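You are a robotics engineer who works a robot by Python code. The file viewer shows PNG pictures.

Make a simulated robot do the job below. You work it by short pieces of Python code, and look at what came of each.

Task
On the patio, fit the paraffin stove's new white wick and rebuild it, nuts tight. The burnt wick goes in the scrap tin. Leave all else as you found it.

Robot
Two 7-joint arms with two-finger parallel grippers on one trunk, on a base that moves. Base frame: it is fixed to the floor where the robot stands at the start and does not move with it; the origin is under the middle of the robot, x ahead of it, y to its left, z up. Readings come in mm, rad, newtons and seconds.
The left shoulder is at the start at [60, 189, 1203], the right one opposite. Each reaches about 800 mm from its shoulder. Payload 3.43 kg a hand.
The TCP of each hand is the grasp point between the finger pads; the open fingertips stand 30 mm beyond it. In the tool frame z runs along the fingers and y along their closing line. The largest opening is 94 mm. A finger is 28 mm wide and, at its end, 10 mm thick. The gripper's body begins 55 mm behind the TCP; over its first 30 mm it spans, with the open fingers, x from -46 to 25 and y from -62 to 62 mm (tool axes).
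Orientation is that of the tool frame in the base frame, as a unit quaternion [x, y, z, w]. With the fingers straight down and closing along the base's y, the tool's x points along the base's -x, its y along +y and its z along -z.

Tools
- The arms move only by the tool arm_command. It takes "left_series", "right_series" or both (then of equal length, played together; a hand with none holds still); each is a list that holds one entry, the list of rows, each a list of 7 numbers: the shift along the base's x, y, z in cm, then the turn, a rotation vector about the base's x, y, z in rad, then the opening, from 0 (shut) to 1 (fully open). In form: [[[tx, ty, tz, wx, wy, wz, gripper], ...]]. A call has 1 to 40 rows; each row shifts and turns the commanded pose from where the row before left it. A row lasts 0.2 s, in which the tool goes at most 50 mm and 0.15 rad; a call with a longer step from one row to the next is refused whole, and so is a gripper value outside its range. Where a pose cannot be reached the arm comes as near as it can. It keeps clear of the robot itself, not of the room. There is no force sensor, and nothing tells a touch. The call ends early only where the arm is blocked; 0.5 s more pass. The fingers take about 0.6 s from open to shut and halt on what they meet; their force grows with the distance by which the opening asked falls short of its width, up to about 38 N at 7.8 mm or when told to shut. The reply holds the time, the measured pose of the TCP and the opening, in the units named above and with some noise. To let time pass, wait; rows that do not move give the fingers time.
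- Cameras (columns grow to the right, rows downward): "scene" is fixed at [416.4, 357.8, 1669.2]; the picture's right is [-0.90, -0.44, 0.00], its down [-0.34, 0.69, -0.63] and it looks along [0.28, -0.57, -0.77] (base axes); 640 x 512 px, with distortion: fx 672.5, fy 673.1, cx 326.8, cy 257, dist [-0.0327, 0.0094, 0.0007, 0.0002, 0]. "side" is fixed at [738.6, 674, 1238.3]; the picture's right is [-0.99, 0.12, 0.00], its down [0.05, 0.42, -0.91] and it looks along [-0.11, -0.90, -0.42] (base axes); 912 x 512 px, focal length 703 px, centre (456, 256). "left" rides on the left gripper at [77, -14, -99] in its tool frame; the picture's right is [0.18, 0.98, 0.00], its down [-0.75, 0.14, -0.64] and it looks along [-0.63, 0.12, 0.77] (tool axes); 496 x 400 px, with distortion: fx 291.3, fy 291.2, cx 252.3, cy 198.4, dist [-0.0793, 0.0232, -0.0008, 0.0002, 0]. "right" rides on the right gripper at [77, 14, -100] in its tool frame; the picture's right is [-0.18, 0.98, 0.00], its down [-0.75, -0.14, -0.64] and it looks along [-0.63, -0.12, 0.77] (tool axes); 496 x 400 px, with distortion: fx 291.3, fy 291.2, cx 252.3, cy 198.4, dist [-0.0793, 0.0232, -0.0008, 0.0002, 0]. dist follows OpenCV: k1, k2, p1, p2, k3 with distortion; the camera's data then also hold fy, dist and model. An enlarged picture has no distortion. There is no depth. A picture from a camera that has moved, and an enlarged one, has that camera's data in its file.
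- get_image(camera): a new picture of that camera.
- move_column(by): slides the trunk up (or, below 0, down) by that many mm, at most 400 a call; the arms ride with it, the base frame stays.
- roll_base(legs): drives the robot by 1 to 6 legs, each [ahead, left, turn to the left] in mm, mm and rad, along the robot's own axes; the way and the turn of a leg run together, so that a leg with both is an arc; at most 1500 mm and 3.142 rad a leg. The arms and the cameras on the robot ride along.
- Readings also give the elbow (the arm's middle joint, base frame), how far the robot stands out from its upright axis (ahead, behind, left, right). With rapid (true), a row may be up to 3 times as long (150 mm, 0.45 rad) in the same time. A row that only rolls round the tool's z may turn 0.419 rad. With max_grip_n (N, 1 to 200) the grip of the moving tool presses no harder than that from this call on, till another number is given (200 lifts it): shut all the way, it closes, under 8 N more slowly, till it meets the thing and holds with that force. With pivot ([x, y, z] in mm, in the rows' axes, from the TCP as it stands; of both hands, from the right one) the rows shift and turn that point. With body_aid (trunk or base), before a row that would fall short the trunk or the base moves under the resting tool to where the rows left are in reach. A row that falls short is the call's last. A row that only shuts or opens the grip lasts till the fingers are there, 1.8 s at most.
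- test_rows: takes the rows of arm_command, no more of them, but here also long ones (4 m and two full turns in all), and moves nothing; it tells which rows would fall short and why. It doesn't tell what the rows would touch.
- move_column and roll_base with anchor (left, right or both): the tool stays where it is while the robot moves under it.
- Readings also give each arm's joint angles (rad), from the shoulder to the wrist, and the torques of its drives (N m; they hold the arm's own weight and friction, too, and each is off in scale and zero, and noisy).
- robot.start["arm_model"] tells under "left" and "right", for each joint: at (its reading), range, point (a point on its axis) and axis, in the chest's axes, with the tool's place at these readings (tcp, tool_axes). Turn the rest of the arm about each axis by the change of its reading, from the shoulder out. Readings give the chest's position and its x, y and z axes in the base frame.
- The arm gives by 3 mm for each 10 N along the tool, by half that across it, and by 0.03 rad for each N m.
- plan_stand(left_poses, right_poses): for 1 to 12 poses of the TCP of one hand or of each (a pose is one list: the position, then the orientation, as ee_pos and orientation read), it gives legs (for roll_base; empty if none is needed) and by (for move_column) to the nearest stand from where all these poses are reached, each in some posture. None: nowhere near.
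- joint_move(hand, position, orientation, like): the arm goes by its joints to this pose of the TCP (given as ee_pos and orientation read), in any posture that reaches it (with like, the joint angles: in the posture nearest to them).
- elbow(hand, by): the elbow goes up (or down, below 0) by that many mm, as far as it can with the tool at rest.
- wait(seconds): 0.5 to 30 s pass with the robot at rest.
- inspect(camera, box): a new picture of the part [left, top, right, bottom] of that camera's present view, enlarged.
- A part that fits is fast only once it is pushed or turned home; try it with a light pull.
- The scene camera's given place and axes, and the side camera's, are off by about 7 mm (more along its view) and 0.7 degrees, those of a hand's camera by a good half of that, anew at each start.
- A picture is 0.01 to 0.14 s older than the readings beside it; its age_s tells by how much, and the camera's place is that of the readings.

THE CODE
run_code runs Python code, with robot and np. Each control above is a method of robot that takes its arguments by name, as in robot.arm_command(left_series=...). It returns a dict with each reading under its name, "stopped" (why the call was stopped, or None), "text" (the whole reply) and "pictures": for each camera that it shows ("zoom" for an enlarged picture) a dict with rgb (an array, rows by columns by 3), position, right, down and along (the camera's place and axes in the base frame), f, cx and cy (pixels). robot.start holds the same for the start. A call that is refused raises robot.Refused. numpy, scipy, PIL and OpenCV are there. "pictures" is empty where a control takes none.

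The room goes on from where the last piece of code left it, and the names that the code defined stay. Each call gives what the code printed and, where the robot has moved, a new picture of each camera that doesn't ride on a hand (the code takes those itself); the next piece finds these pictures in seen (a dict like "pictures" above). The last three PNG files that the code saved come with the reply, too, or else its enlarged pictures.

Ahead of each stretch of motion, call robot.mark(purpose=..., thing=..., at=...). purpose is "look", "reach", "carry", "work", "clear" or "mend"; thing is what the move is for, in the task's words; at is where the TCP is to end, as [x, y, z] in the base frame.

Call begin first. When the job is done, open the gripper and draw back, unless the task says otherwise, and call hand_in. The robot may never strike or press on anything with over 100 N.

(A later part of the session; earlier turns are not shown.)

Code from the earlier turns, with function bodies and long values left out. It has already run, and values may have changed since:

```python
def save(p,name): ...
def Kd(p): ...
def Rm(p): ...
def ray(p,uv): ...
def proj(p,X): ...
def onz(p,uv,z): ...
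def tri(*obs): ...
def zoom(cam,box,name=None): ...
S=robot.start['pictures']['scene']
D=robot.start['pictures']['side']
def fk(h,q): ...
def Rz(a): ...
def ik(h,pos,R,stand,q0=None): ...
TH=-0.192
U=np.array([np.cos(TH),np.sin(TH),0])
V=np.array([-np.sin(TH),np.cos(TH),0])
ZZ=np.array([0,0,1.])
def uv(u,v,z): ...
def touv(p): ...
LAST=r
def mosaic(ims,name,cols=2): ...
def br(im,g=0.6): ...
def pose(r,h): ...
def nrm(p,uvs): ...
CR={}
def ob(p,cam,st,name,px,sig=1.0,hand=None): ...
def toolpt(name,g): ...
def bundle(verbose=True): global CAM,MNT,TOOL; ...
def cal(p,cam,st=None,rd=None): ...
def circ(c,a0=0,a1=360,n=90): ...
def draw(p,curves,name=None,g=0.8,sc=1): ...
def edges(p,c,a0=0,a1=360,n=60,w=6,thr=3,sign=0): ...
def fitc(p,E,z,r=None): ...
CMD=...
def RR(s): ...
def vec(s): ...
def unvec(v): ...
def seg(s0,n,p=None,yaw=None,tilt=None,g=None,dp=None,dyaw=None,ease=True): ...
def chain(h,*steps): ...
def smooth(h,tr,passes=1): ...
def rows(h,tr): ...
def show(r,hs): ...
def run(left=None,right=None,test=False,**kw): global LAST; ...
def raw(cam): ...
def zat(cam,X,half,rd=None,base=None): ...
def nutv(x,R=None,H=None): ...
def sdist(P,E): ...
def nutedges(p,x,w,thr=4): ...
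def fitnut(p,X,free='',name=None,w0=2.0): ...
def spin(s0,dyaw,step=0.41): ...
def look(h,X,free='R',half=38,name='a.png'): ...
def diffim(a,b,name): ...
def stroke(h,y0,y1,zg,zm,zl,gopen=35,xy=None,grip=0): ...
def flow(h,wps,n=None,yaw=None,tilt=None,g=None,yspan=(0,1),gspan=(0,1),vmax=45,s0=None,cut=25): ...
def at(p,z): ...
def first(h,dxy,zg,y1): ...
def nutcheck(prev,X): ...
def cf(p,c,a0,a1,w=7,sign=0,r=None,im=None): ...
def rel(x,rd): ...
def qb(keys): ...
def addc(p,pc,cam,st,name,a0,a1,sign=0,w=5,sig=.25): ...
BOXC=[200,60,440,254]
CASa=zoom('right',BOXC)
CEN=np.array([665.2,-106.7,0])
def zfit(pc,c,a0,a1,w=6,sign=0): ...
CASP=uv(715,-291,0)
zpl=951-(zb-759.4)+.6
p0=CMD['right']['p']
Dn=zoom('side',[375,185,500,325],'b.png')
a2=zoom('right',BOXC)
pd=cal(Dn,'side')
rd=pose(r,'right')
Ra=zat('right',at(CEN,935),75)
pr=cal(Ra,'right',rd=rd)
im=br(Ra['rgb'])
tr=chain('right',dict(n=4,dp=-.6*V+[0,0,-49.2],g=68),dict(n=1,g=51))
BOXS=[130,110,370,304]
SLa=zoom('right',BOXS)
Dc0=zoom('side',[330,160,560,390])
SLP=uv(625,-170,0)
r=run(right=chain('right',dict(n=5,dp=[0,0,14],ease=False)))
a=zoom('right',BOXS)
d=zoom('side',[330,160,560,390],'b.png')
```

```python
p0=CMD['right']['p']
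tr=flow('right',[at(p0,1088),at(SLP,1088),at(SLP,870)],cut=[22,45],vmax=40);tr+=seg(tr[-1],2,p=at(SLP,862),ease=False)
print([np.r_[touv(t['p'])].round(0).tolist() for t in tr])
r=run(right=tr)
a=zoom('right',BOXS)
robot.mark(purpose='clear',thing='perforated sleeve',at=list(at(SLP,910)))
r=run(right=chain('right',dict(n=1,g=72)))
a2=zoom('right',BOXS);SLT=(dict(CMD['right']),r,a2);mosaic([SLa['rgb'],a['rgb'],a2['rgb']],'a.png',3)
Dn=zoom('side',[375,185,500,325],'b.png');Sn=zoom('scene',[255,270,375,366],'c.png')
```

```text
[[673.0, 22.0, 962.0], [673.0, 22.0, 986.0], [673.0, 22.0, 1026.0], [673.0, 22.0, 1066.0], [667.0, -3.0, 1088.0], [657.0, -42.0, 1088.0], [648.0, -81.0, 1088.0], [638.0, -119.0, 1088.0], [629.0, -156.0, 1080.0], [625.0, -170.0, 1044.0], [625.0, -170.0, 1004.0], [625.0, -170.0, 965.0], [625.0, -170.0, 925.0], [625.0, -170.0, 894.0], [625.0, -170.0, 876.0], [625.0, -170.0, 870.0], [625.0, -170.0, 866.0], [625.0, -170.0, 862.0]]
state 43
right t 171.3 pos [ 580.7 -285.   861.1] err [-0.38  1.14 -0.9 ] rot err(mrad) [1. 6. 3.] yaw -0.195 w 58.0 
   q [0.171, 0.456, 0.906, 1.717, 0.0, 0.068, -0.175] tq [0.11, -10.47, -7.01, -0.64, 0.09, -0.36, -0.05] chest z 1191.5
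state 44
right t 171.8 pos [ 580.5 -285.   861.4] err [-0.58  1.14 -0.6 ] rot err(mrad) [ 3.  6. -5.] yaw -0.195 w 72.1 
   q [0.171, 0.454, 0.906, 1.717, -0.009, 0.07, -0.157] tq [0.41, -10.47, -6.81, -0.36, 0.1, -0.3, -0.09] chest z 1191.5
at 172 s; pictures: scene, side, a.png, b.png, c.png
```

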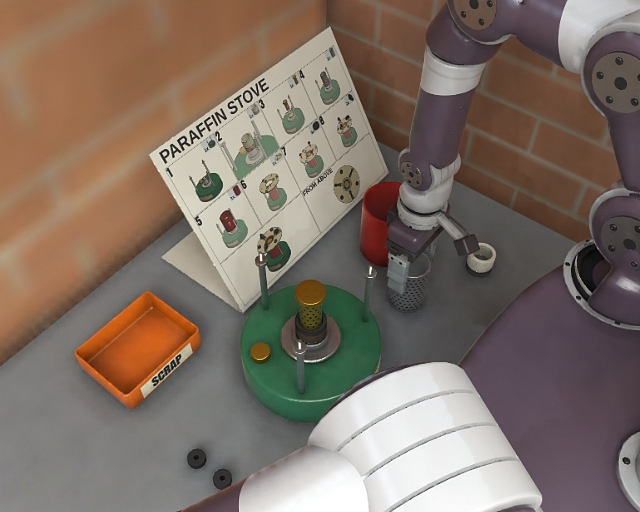

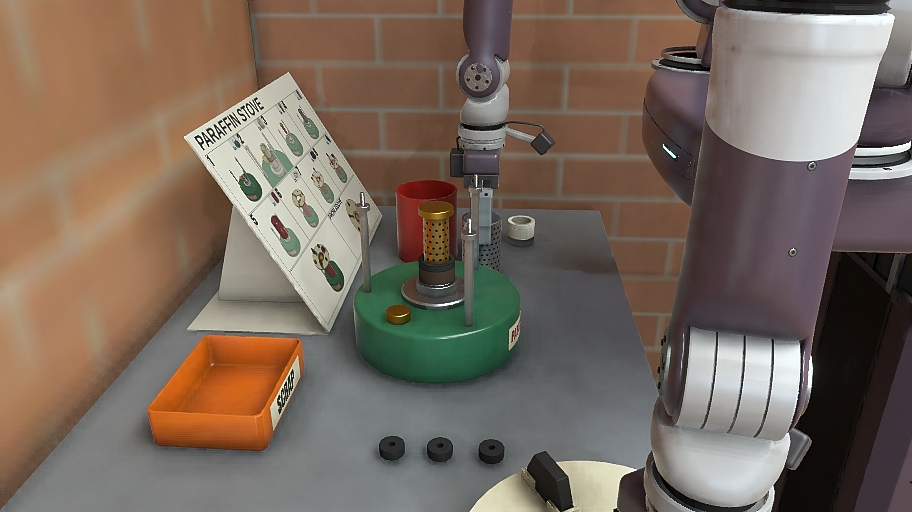

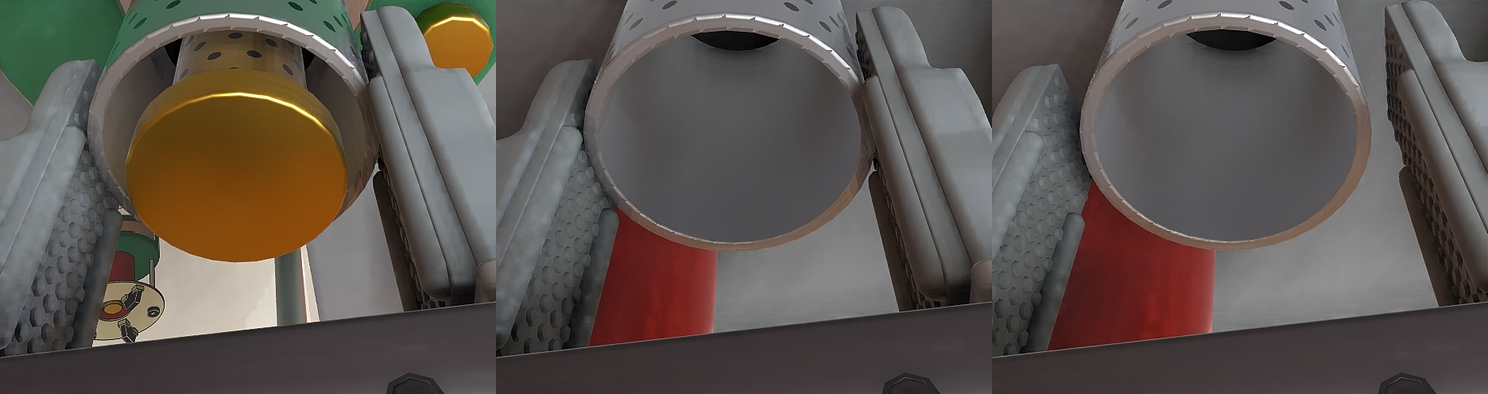

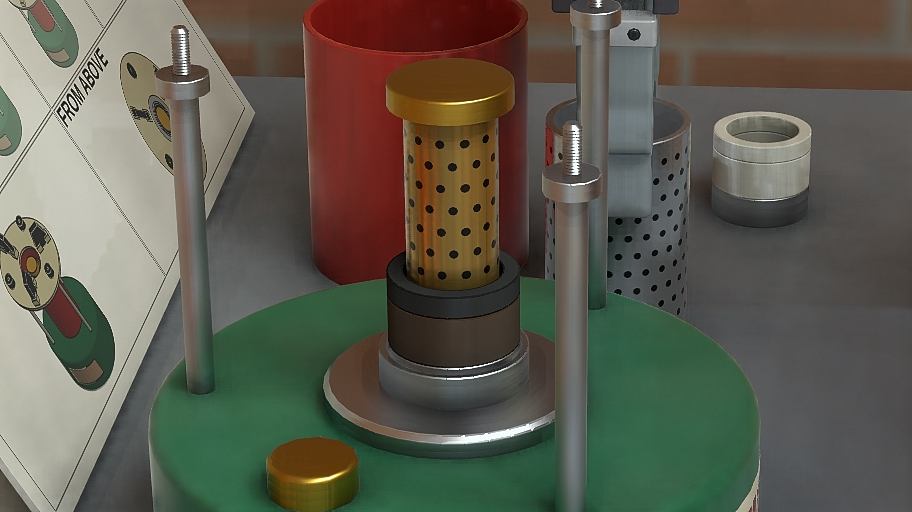

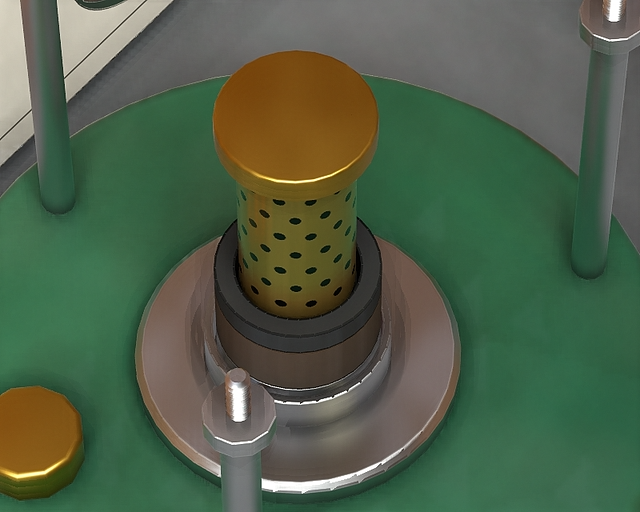

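```python
robot.mark(purpose='reach',thing='brass spreader',at=list(at(CEN,958)))
tr=flow('right',[at(SLP,1018),at(CEN,1018),at(CEN,990)],g=60,gspan=(.35,.8),cut=[45,22])
print([np.r_[touv(t['p'])].round(0).tolist() for t in tr]);r=run(right=tr)
rd=pose(r,'right');Ra=zat('right',at(CEN,930),65);pr=cal(Ra,'right',rd=rd);im=br(Ra['rgb'])
for n,a0,a1 in [('capO',-110,90)]:
    x,res,k,E=cf(pr,CR[n],a0,a1,im=im);print(n,x,res,'rel',rel(x,rd))
mosaic([im,raw('right')['rgb']],'a.png')
```

```text
[[625.0, -170.0, 872.0], [625.0, -170.0, 899.0], [625.0, -170.0, 942.0], [625.0, -169.0, 986.0], [632.0, -142.0, 1016.0], [643.0, -100.0, 1018.0], [653.0, -58.0, 1018.0], [664.0, -15.0, 1018.0], [672.0, 17.0, 1015.0], [673.0, 22.0, 997.0], [673.0, 22.0, 990.0]]
state 45
right t 174.4 pos [ 664.4 -106.   990.4] err [-0.8  0.7  0.4] rot err(mrad) [-2. -2.  3.] yaw -0.195 w 60.0 
   q [-0.417, 0.309, 0.625, 1.712, -0.005, 0.492, 0.421] tq [0.82, -11.23, -8.13, -2.17, 0.18, -0.36, -0.08] chest z 1198.8
capO [ 665.99 -106.91  943.54   20.82] 0.04 rel [-1.64 -0.5  46.87]
at 174 s; pictures: scene, side, a.png
```

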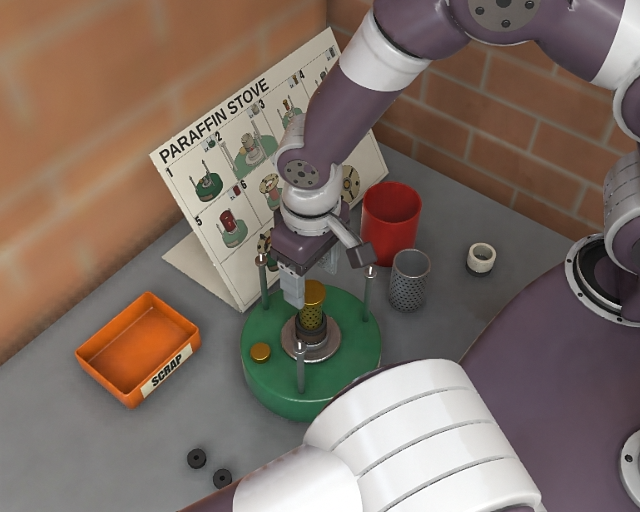

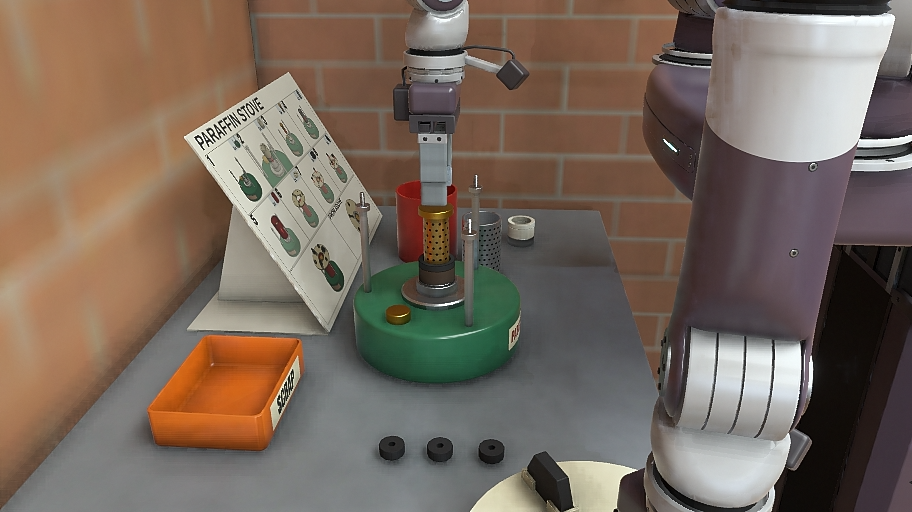

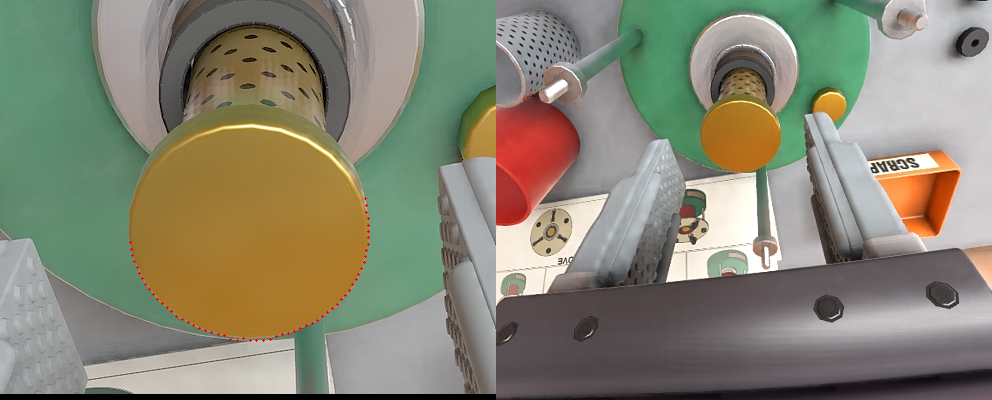

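```python
tr=chain('right',dict(n=4,dp=1.1*U-.5*V+[0,0,-32],g=50),dict(n=1,g=33))
r=run(right=tr)
BOXB=[155,100,345,253]
SPR_CMD=dict(CMD['right']);SPR_RD=r;SPRa=zoom('right',BOXB);Dc0=zoom('side',[375,185,500,325])
SPP=uv(548,-170,0)
robot.mark(purpose='carry',thing='brass spreader',at=list(at(SPP,855)))
r=run(right=chain('right',dict(n=6,dp=[0,0,28],ease=False)))
a=zoom('right',BOXB);mosaic([SPRa['rgb'],a['rgb']],'a.png')
Dn=zoom('side',[385,215,490,320],'b.png');Sn=zoom('scene',[255,270,375,366],'c.png')
```

```text
state 46
right t 176.0 pos [ 665.8 -106.   957.9] err [-0.38  1.4  -0.1 ] rot err(mrad) [0. 2. 3.] yaw -0.195 w 40.4 
   q [-0.412, 0.391, 0.656, 1.67, -0.002, 0.426, 0.412] tq [0.39, -11.63, -8.42, -2.14, 0.11, -0.31, -0.08] chest z 1198.8
state 47
right t 177.6 pos [ 665.9 -105.1  985. ] err [-0.28  2.3  -1.  ] rot err(mrad) [-2.  2.  3.] yaw -0.195 w 40.0 
   q [-0.415, 0.33, 0.625, 1.696, -0.003, 0.492, 0.415] tq [-0.08, -11.71, -8.78, -2.49, 0.05, -0.21, -0.01] chest z 1198.8
at 178 s; pictures: scene, side, a.png, b.png, c.png
```

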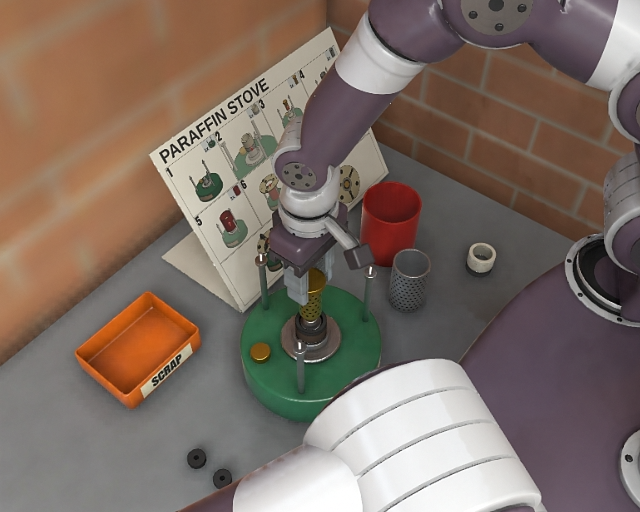

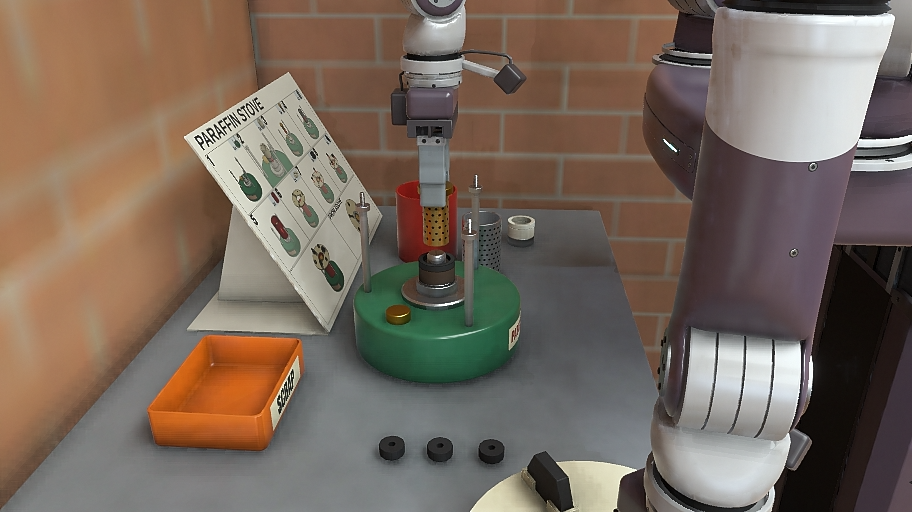

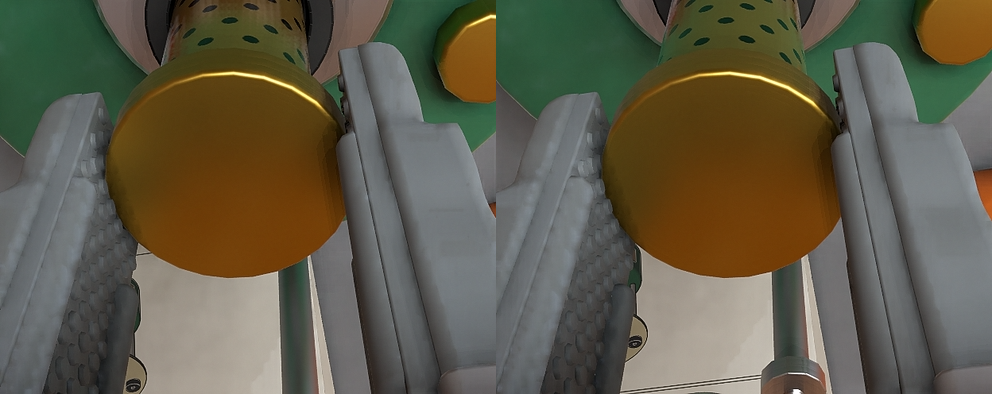

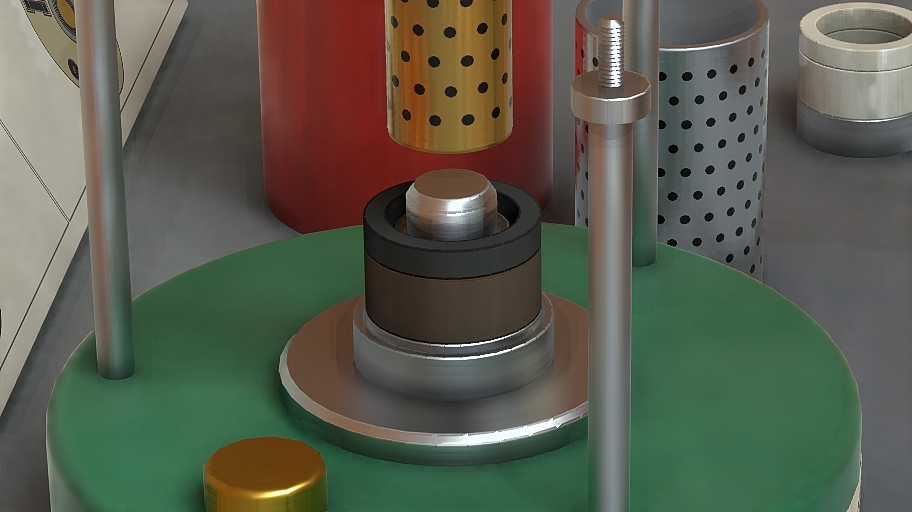

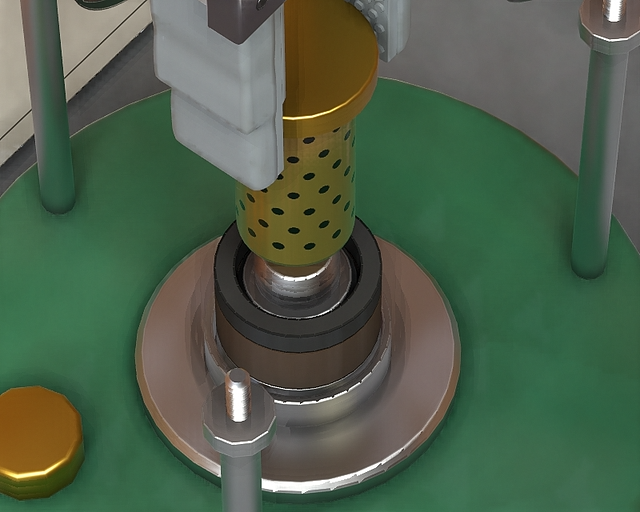

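```python
SPR_REF=(dict(CMD['right']),LAST,Dn,Sn)
pd=cal(Dn,'side');ps=cal(Sn,'scene')
zs=zfit(pd,np.r_[CEN[:2],900,15.4],50,130,w=10);print('spreader bottom',zs,zfit(ps,np.r_[CEN[:2],900,15.4],70,170,w=10))
cs=[circ(np.r_[CEN[:2],zs[0],15.4],n=40),circ(np.r_[CEN[:2],876.6,22.5],n=50),circ(np.r_[CEN[:2],884.6,9.5],n=30),circ(np.r_[CEN[:2],848.6,25.7],n=50),circ(np.r_[CEN[:2],836.6,44.5]),circ(np.r_[CEN[:2],872.6,16],n=40)]
draw(pd,cs,'b.png');draw(ps,cs,'c.png')
zp=986-(zs[0]-759.4)+.4;print(zp)
p0=CMD['right']['p']
tr=flow('right',[at(p0,1072),at(SPP,1072),at(SPP,zp+8)],cut=[22,45],vmax=42);tr+=seg(tr[-1],2,p=at(SPP,zp),ease=False)
print([np.r_[touv(t['p'])].round(0).tolist() for t in tr]);run(right=tr,test=True)
```

```text
spreader bottom (np.float64(898.7938375132954), array([898.73, 898.85]), 60) (np.float64(899.0555240013372), array([897.34, 899.36]), 60)
847.0061624867045
[[674.0, 22.0, 996.0], [674.0, 22.0, 1021.0], [673.0, 20.0, 1062.0], [652.0, -12.0, 1072.0], [629.0, -47.0, 1072.0], [607.0, -81.0, 1072.0], [584.0, -116.0, 1072.0], [561.0, -150.0, 1069.0], [548.0, -169.0, 1037.0], [548.0, -170.0, 995.0], [548.0, -170.0, 954.0], [548.0, -170.0, 912.0], [548.0, -170.0, 881.0], [548.0, -170.0, 861.0], [548.0, -170.0, 855.0], [548.0, -170.0, 851.0], [548.0, -170.0, 847.0]]
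right hand would fall short: row 11, 12, 13, 14, 15, 16, 17 (row 11: the arm would meet the robot's body; short by 22.0 mm and 0.0 rad; another posture of the arm reaches the last pose; with body_aid the robot looks for a place from which the rows are in reach)
at 178 s; pictures: scene, side, b.png, c.png
```

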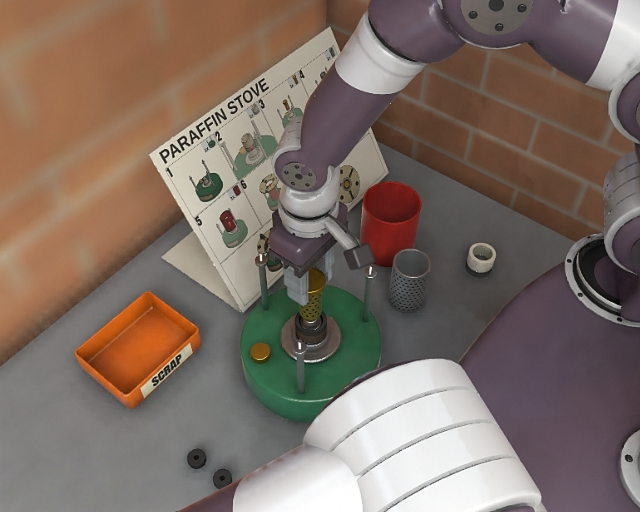

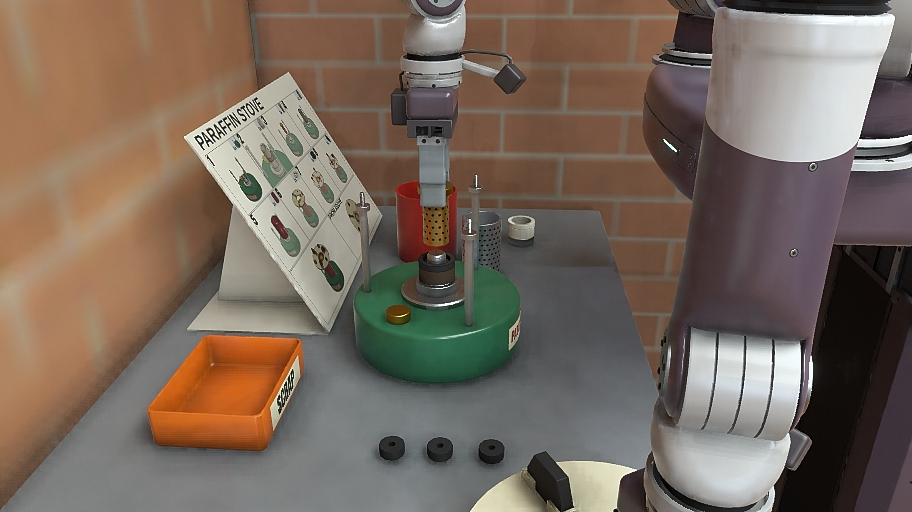

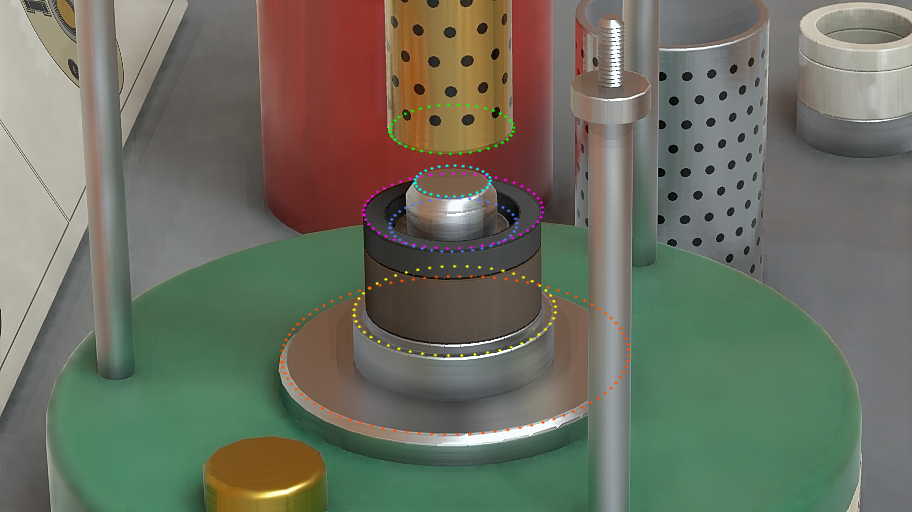

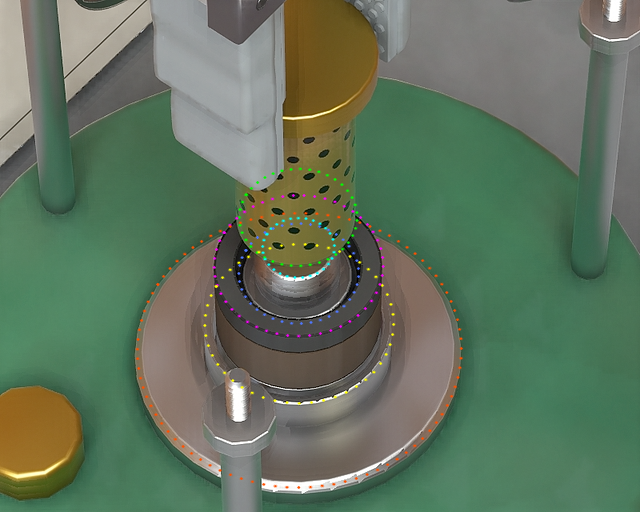

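```python
SPP=uv(712,-138,0)
tr=flow('right',[at(p0,1068),at(SPP,1068),at(SPP,zp+8)],cut=[22,40],vmax=42);tr+=seg(tr[-1],2,p=at(SPP,zp),ease=False)
print([np.r_[touv(t['p'])].round(0).tolist() for t in tr])
t=robot.test_rows(right_series=[rows('right',tr)])['text'];print(t)
if t.startswith('every'):
    robot.mark(purpose='carry',thing='brass spreader',at=list(at(SPP,zp)))
    r=run(right=tr);a=zoom('right',BOXB)
    robot.mark(purpose='clear',thing='brass spreader',at=list(at(SPP,880)))
    r=run(right=chain('right',dict(n=1,g=54)))
    a2=zoom('right',BOXB);SPRT=(dict(CMD['right']),r,a2);mosaic([SPRa['rgb'],a['rgb'],a2['rgb']],'a.png',3)
    Dn=zoom('side',[385,235,490,320],'b.png');Sn=zoom('scene',[268,295,358,367],'c.png')
```

```text
[[674.0, 22.0, 995.0], [674.0, 22.0, 1019.0], [675.0, 20.0, 1057.0], [683.0, -14.0, 1068.0], [692.0, -52.0, 1068.0], [701.0, -90.0, 1068.0], [709.0, -126.0, 1060.0], [712.0, -138.0, 1025.0], [712.0, -138.0, 986.0], [712.0, -138.0, 947.0], [712.0, -138.0, 909.0], [712.0, -138.0, 879.0], [712.0, -138.0, 861.0], [712.0, -138.0, 855.0], [712.0, -138.0, 851.0], [712.0, -138.0, 847.0]]
every row is in reach
state 48
right t 181.2 pos [ 672.9 -270.4  846.1] err [ 0.32  0.93 -0.91] rot err(mrad) [-2.  4.  3.] yaw -0.195 w 40.0 
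   q [0.04, 0.721, 0.716, 1.459, -0.01, 0.25, -0.031] tq [0.38, -13.2, -7.58, -1.25, 0.18, -0.35, -0.09] chest z 1198.8
state 49
right t 181.7 pos [ 672.7 -270.4  846.3] err [ 0.12  0.93 -0.71] rot err(mrad) [-2.  4.  3.] yaw -0.195 w 53.9 
   q [0.04, 0.719, 0.716, 1.459, -0.014, 0.25, -0.028] tq [0.47, -13.27, -7.69, -1.28, 0.1, -0.25, -0.06] chest z 1198.8
at 182 s; pictures: scene, side, a.png, b.png, c.png
```

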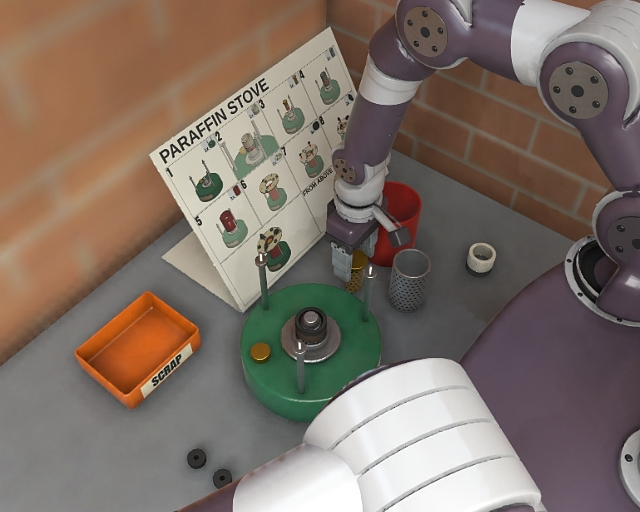

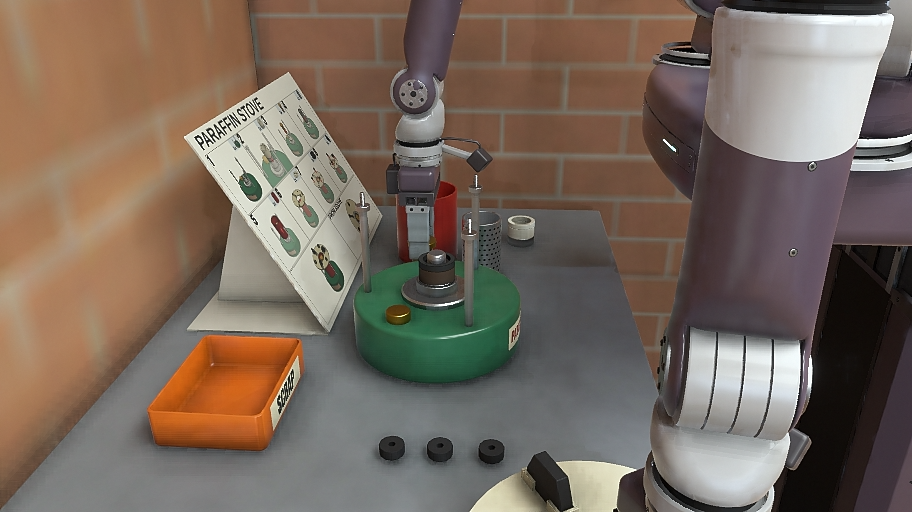

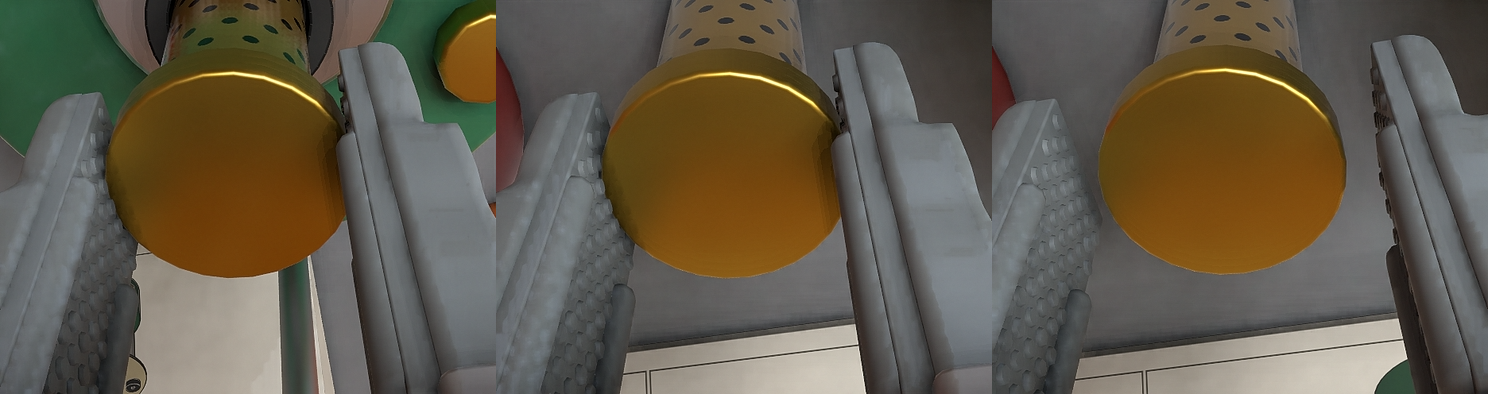

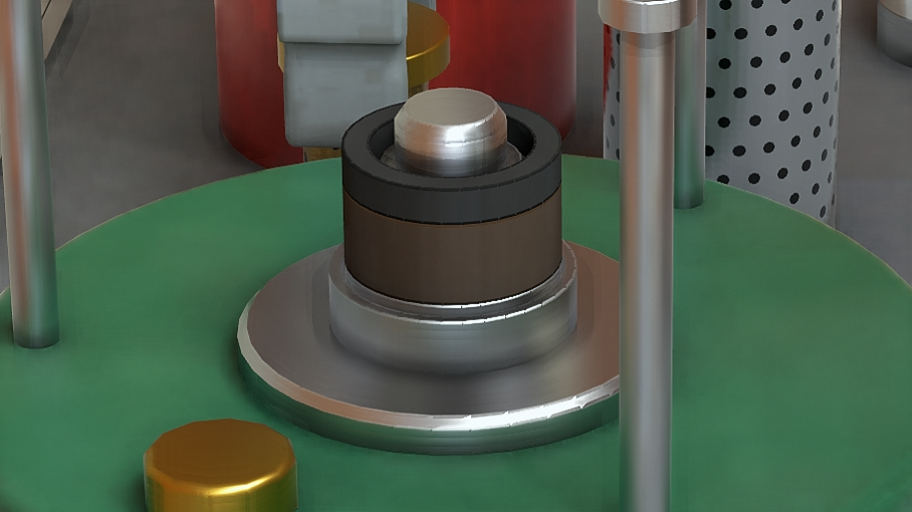

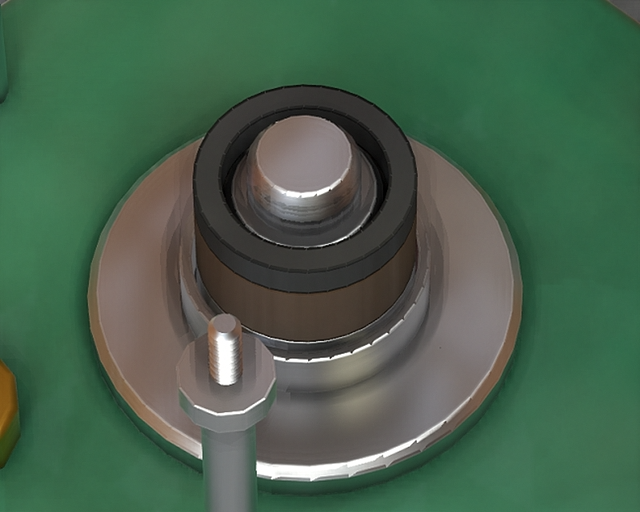

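```python
WREF=(Dn,Sn)
Sc=cal(S,'scene');Dc=cal(D,'side')
for a,b in [((75,351),(149,408)),((130,395),(262,417)),((149,292),(207,336)),((199,328),(301,339))]:
    X,e=tri((Sc,a),(Dc,b));print(touv(X),e)
pd=cal(Dn,'side');ps=cal(Sn,'scene');CR['wkO']=np.r_[CEN[:2],876.3,22.4]
im=br(Sn['rgb']);print(cf(ps,CR['wkO'],-150,25,im=im)[:3],zfit(pd,CR['wkO'],-175,-130),zfit(pd,CR['wkO'],-60,-15))
robot.mark(purpose='reach',thing='burnt wick',at=list(at(CEN,885)))
tr=flow('right',[at(SPP,1016),at(CEN,1016),at(CEN+[.6,-.6,0],925)],g=62,gspan=(.35,.8),cut=[40,40])
print([np.r_[touv(t['p'])].round(0).tolist() for t in tr]);r=run(right=tr)
rd=pose(r,'right');Ra=zat('right',at(CEN,870),65);pr=cal(Ra,'right',rd=rd);im2=br(Ra['rgb'])
x,res,k,E=cf(pr,CR['wkO'],-110,90,im=im2);print(x,res,'rel',rel(x,rd))
mosaic([im2,raw('right')['rgb']],'a.png')
```

```text
[943.38 247.25 806.87] [0.4, 0.4]
[829.52 243.66 798.41] [0.0, 0.0]
[941.31 102.45 803.28] [0.6, 0.6]
[828.42 102.58 804.17] [0.6, 0.6]
(array([ 665.31, -106.54,  876.3 ,   22.4 ]), 0.01, 60) (np.float64(875.3907272456671), array([875.2 , 875.53]), 60) (np.float64(876.1035876321038), array([876.05, 876.16]), 60)
[[712.0, -138.0, 857.0], [712.0, -138.0, 883.0], [712.0, -138.0, 926.0], [712.0, -138.0, 969.0], [709.0, -126.0, 1008.0], [700.0, -86.0, 1016.0], [689.0, -45.0, 1016.0], [680.0, -3.0, 1015.0], [674.0, 22.0, 984.0], [674.0, 22.0, 951.0], [674.0, 22.0, 932.0], [674.0, 22.0, 925.0]]
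state 50
right t 184.6 pos [ 664.5 -104.7  924.9] err [-1.3  2.6 -0.1] rot err(mrad) [0. 4. 3.] yaw -0.195 w 61.7 
   q [-0.415, 0.475, 0.684, 1.632, 0.003, 0.354, 0.41] tq [0.2, -12.21, -7.75, -1.49, 0.17, -0.31, -0.06] chest z 1198.8
[ 664.55 -105.24  876.3    22.3 ] 0.03 rel [-0.34 -0.5  48.6 ]
at 185 s; pictures: scene, side, a.png
```

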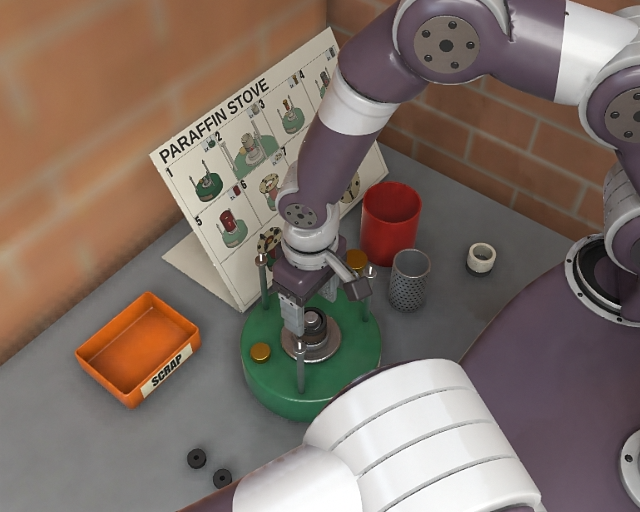

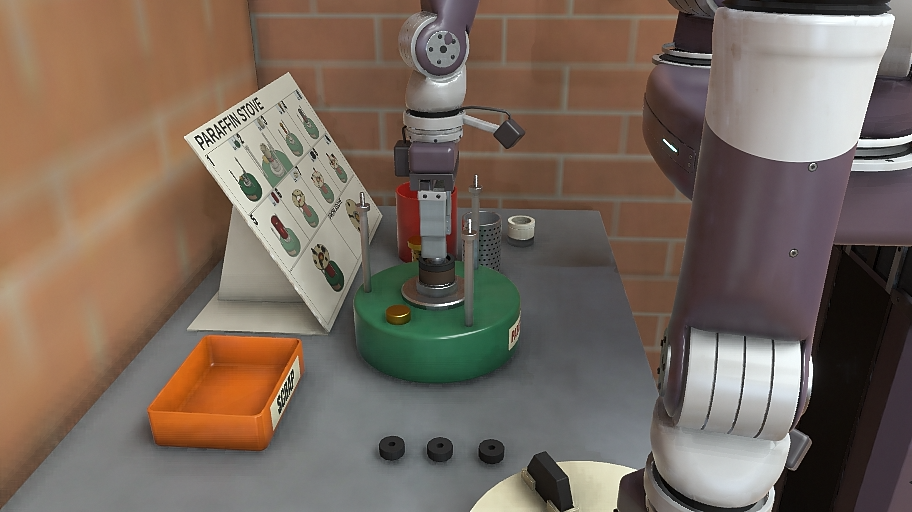

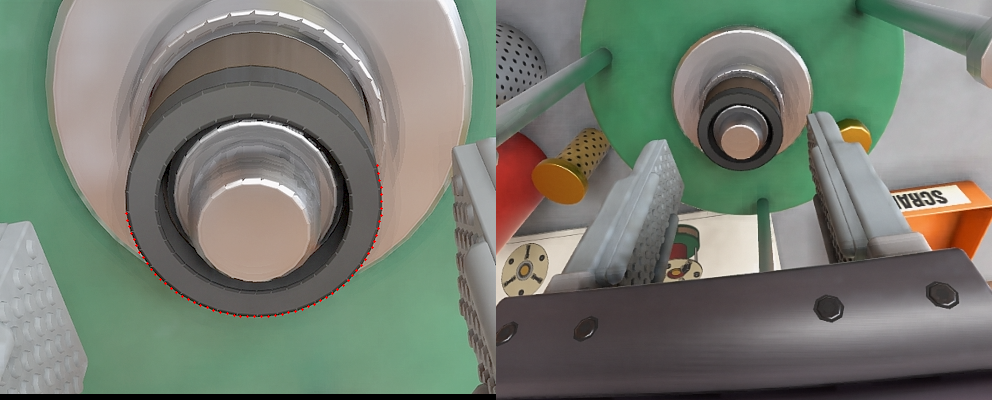

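```python
tr=chain('right',dict(n=4,dp=.3*U-.5*V+[0,0,-40],g=53),dict(n=1,g=37))
r=run(right=tr)
WK_CMD=dict(CMD['right']);WK_RD=r;WKa=zoom('right',BOXB);Dc0=zoom('side',[330,160,560,390])
robot.mark(purpose='work',thing='burnt wick: pull it off',at=list(at(CEN,903)))
r=run(right=chain('right',dict(n=6,dp=[0,0,18],ease=False)))
a=zoom('right',BOXB);mosaic([WKa['rgb'],a['rgb']],'a.png')
Dn=zoom('side',[385,225,490,310],'b.png');d=zoom('side',[330,160,560,390]);diffim(Dc0,d,'c.png')
```

```text
state 51
right t 186.4 pos [ 666.2 -105.9  884.7] err [ 0.2   1.95 -0.3 ] rot err(mrad) [ 2. -2.  1.] yaw -0.195 w 43.6 
   q [-0.414, 0.585, 0.717, 1.566, 0.005, 0.272, 0.407] tq [-0.09, -12.32, -8.18, -1.38, 0.06, -0.21, -0.04] chest z 1198.8
state 52
right t 188.0 pos [ 666.6 -106.2  903.7] err [0.6  1.65 0.7 ] rot err(mrad) [ 2. -2.  1.] yaw -0.195 w 43.6 
   q [-0.414, 0.532, 0.703, 1.599, 0.003, 0.305, 0.408] tq [0.22, -12.09, -8.21, -1.63, 0.15, -0.21, -0.08] chest z 1198.8
at 188 s; pictures: scene, side, a.png, b.png, c.png
```

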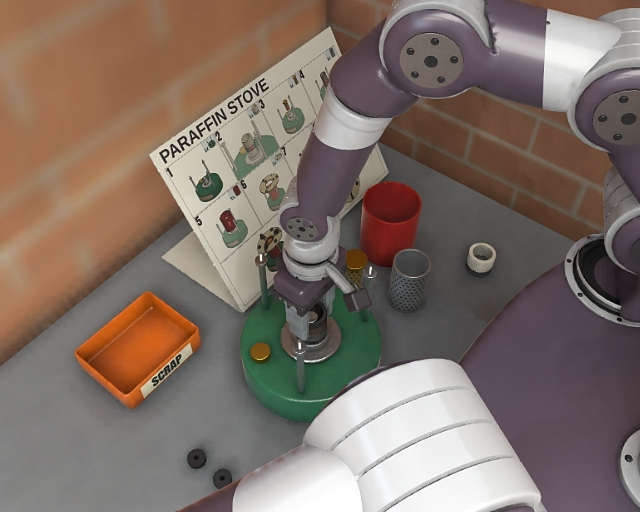

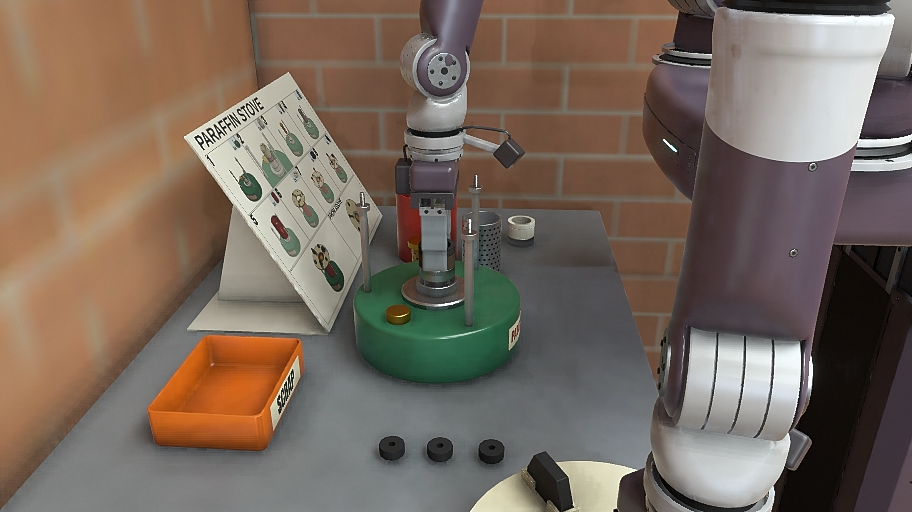

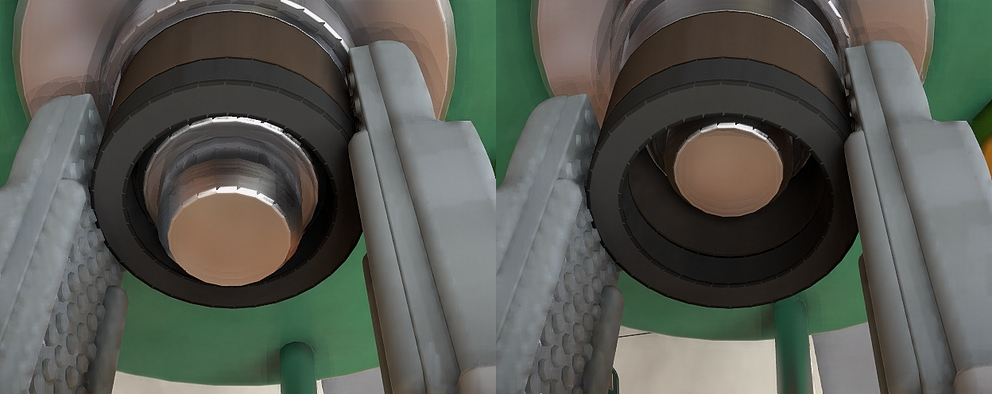

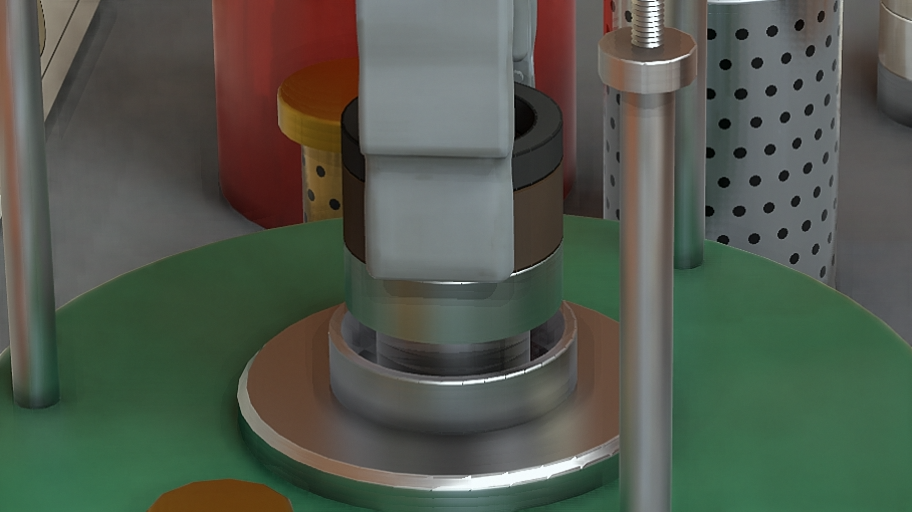

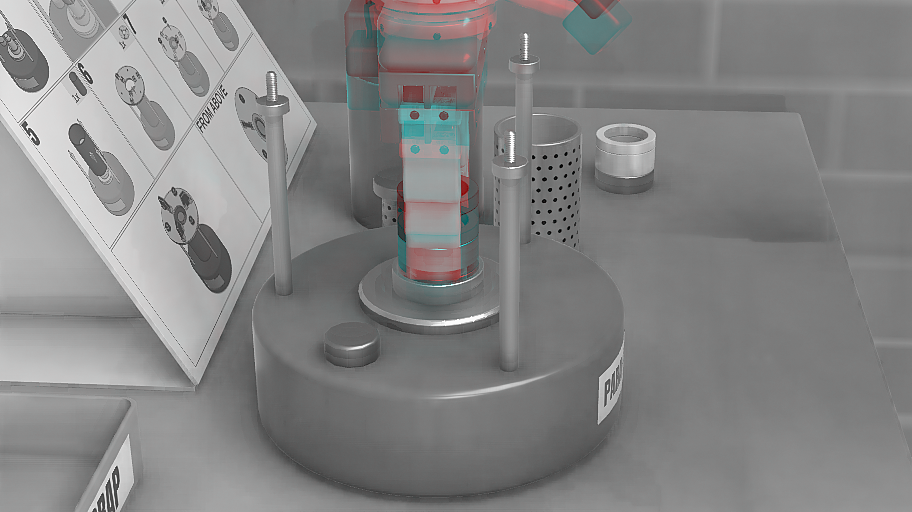

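```python
WK_REF=(dict(CMD['right']),LAST,Dn,a,zoom('scene',[268,285,358,357]))
az=TH+np.arctan2(279,525);eT=np.array([np.cos(az),np.sin(az),0]);p0=CMD['right']['p']
for th in [.3,.38,.45,.55]:
    zt_=762.5+48.4*np.cos(th)+22.5*np.sin(th)+1
    TIN=uv(866,158,zt_)
    t1=seg(CMD['right'],2,dp=[0,0,42],ease=False)
    tr=t1+flow('right',[at(p0,1030),at(TIN,1015),TIN],tilt=-th*np.cross(ZZ,eT),yaw=az,yspan=(.22,.62),cut=[30,90],vmax=42,s0=t1[-1])
    print(th,len(tr),robot.test_rows(right_series=[rows('right',tr)])['text'])
```

```text
0.3 17 every row is in reach
0.38 17 every row is in reach
0.45 17 every row is in reach
0.55 17 every row is in reach
at 188 s; pictures: scene, side, 292_zoom.png
```

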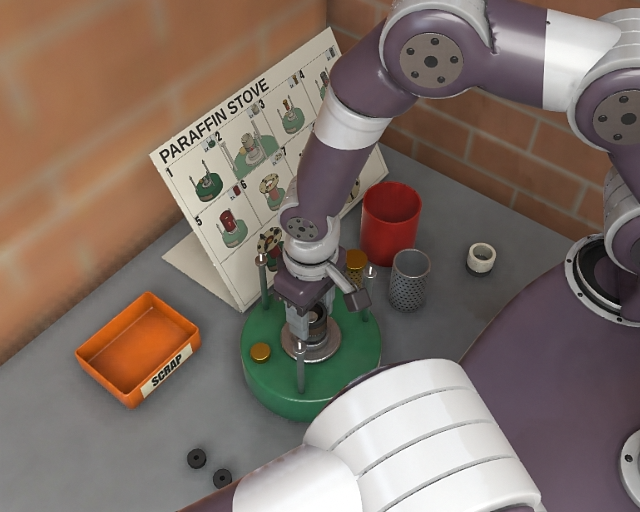

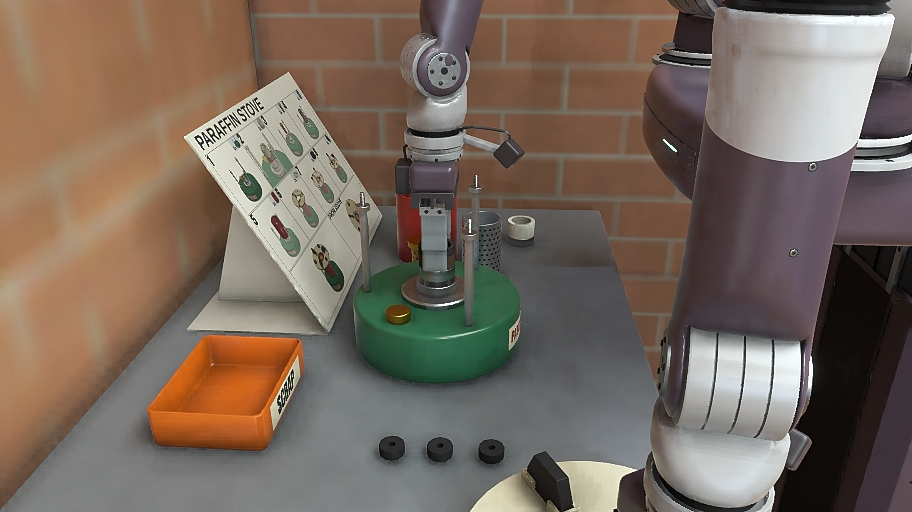

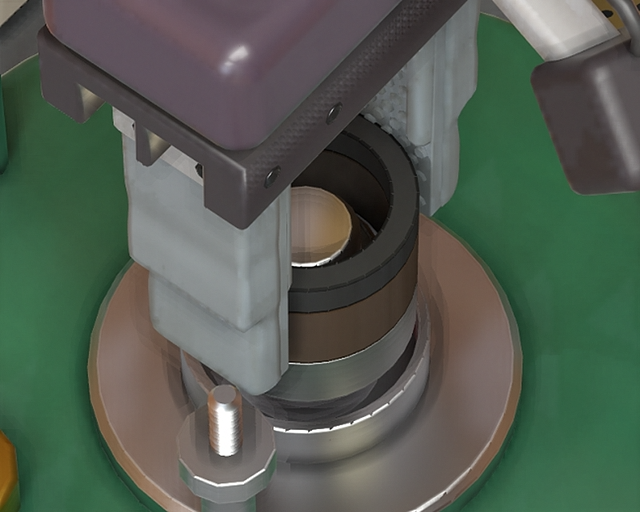

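```python
th=.38;zt_=762.5+48.4*np.cos(th)+22.5*np.sin(th)+1.5
TIN=uv(868,160,zt_)
t1=seg(CMD['right'],2,dp=[0,0,46],ease=False)
tr=t1+flow('right',[at(p0,1034),at(TIN,1020),TIN],tilt=-th*np.cross(ZZ,eT),yaw=az,yspan=(.22,.62),cut=[30,80],vmax=42,s0=t1[-1])
print([np.r_[touv(t['p']),100*(t['yaw']-TH)].round(0).tolist() for t in tr])
robot.mark(purpose='carry',thing='burnt wick to the scrap tin',at=list(TIN))
r=run(right=tr);print(r['left_ee_pos'],r['left_gripper_width'])
save(raw('right'),'a.png');zoom('side',[130,280,370,460],'b.png');zoom('scene',[60,260,260,420],'c.png')
```

```text
[[674.0, 21.0, 926.0, -0.0], [674.0, 21.0, 949.0, -0.0], [674.0, 21.0, 958.0, -0.0], [674.0, 21.0, 983.0, -0.0], [678.0, 24.0, 1022.0, -0.0], [707.0, 45.0, 1032.0, 5.0], [739.0, 68.0, 1029.0, 14.0], [771.0, 91.0, 1027.0, 22.0], [804.0, 114.0, 1025.0, 30.0], [835.0, 136.0, 1016.0, 38.0], [859.0, 153.0, 990.0, 46.0], [868.0, 160.0, 952.0, 49.0], [868.0, 160.0, 912.0, 49.0], [868.0, 160.0, 872.0, 49.0], [868.0, 160.0, 842.0, 49.0], [868.0, 160.0, 823.0, 49.0], [868.0, 160.0, 817.0, 49.0]]
state 53
right t 191.8 pos [883.   -6.9 817.1] err [ 0.42  1.67 -0.19] rot err(mrad) [ 2.  6. -2.] yaw 0.296 w 43.6 
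   q [-0.499, 1.346, 0.323, 0.733, -0.002, 0.365, 0.01] tq [0.54, -18.45, -9.87, -3.54, 0.12, -0.81, -0.05] chest z 1198.8
[557.7, 380.4, 823.8] 73.9
at 192 s; pictures: scene, side, a.png, b.png, c.png
```

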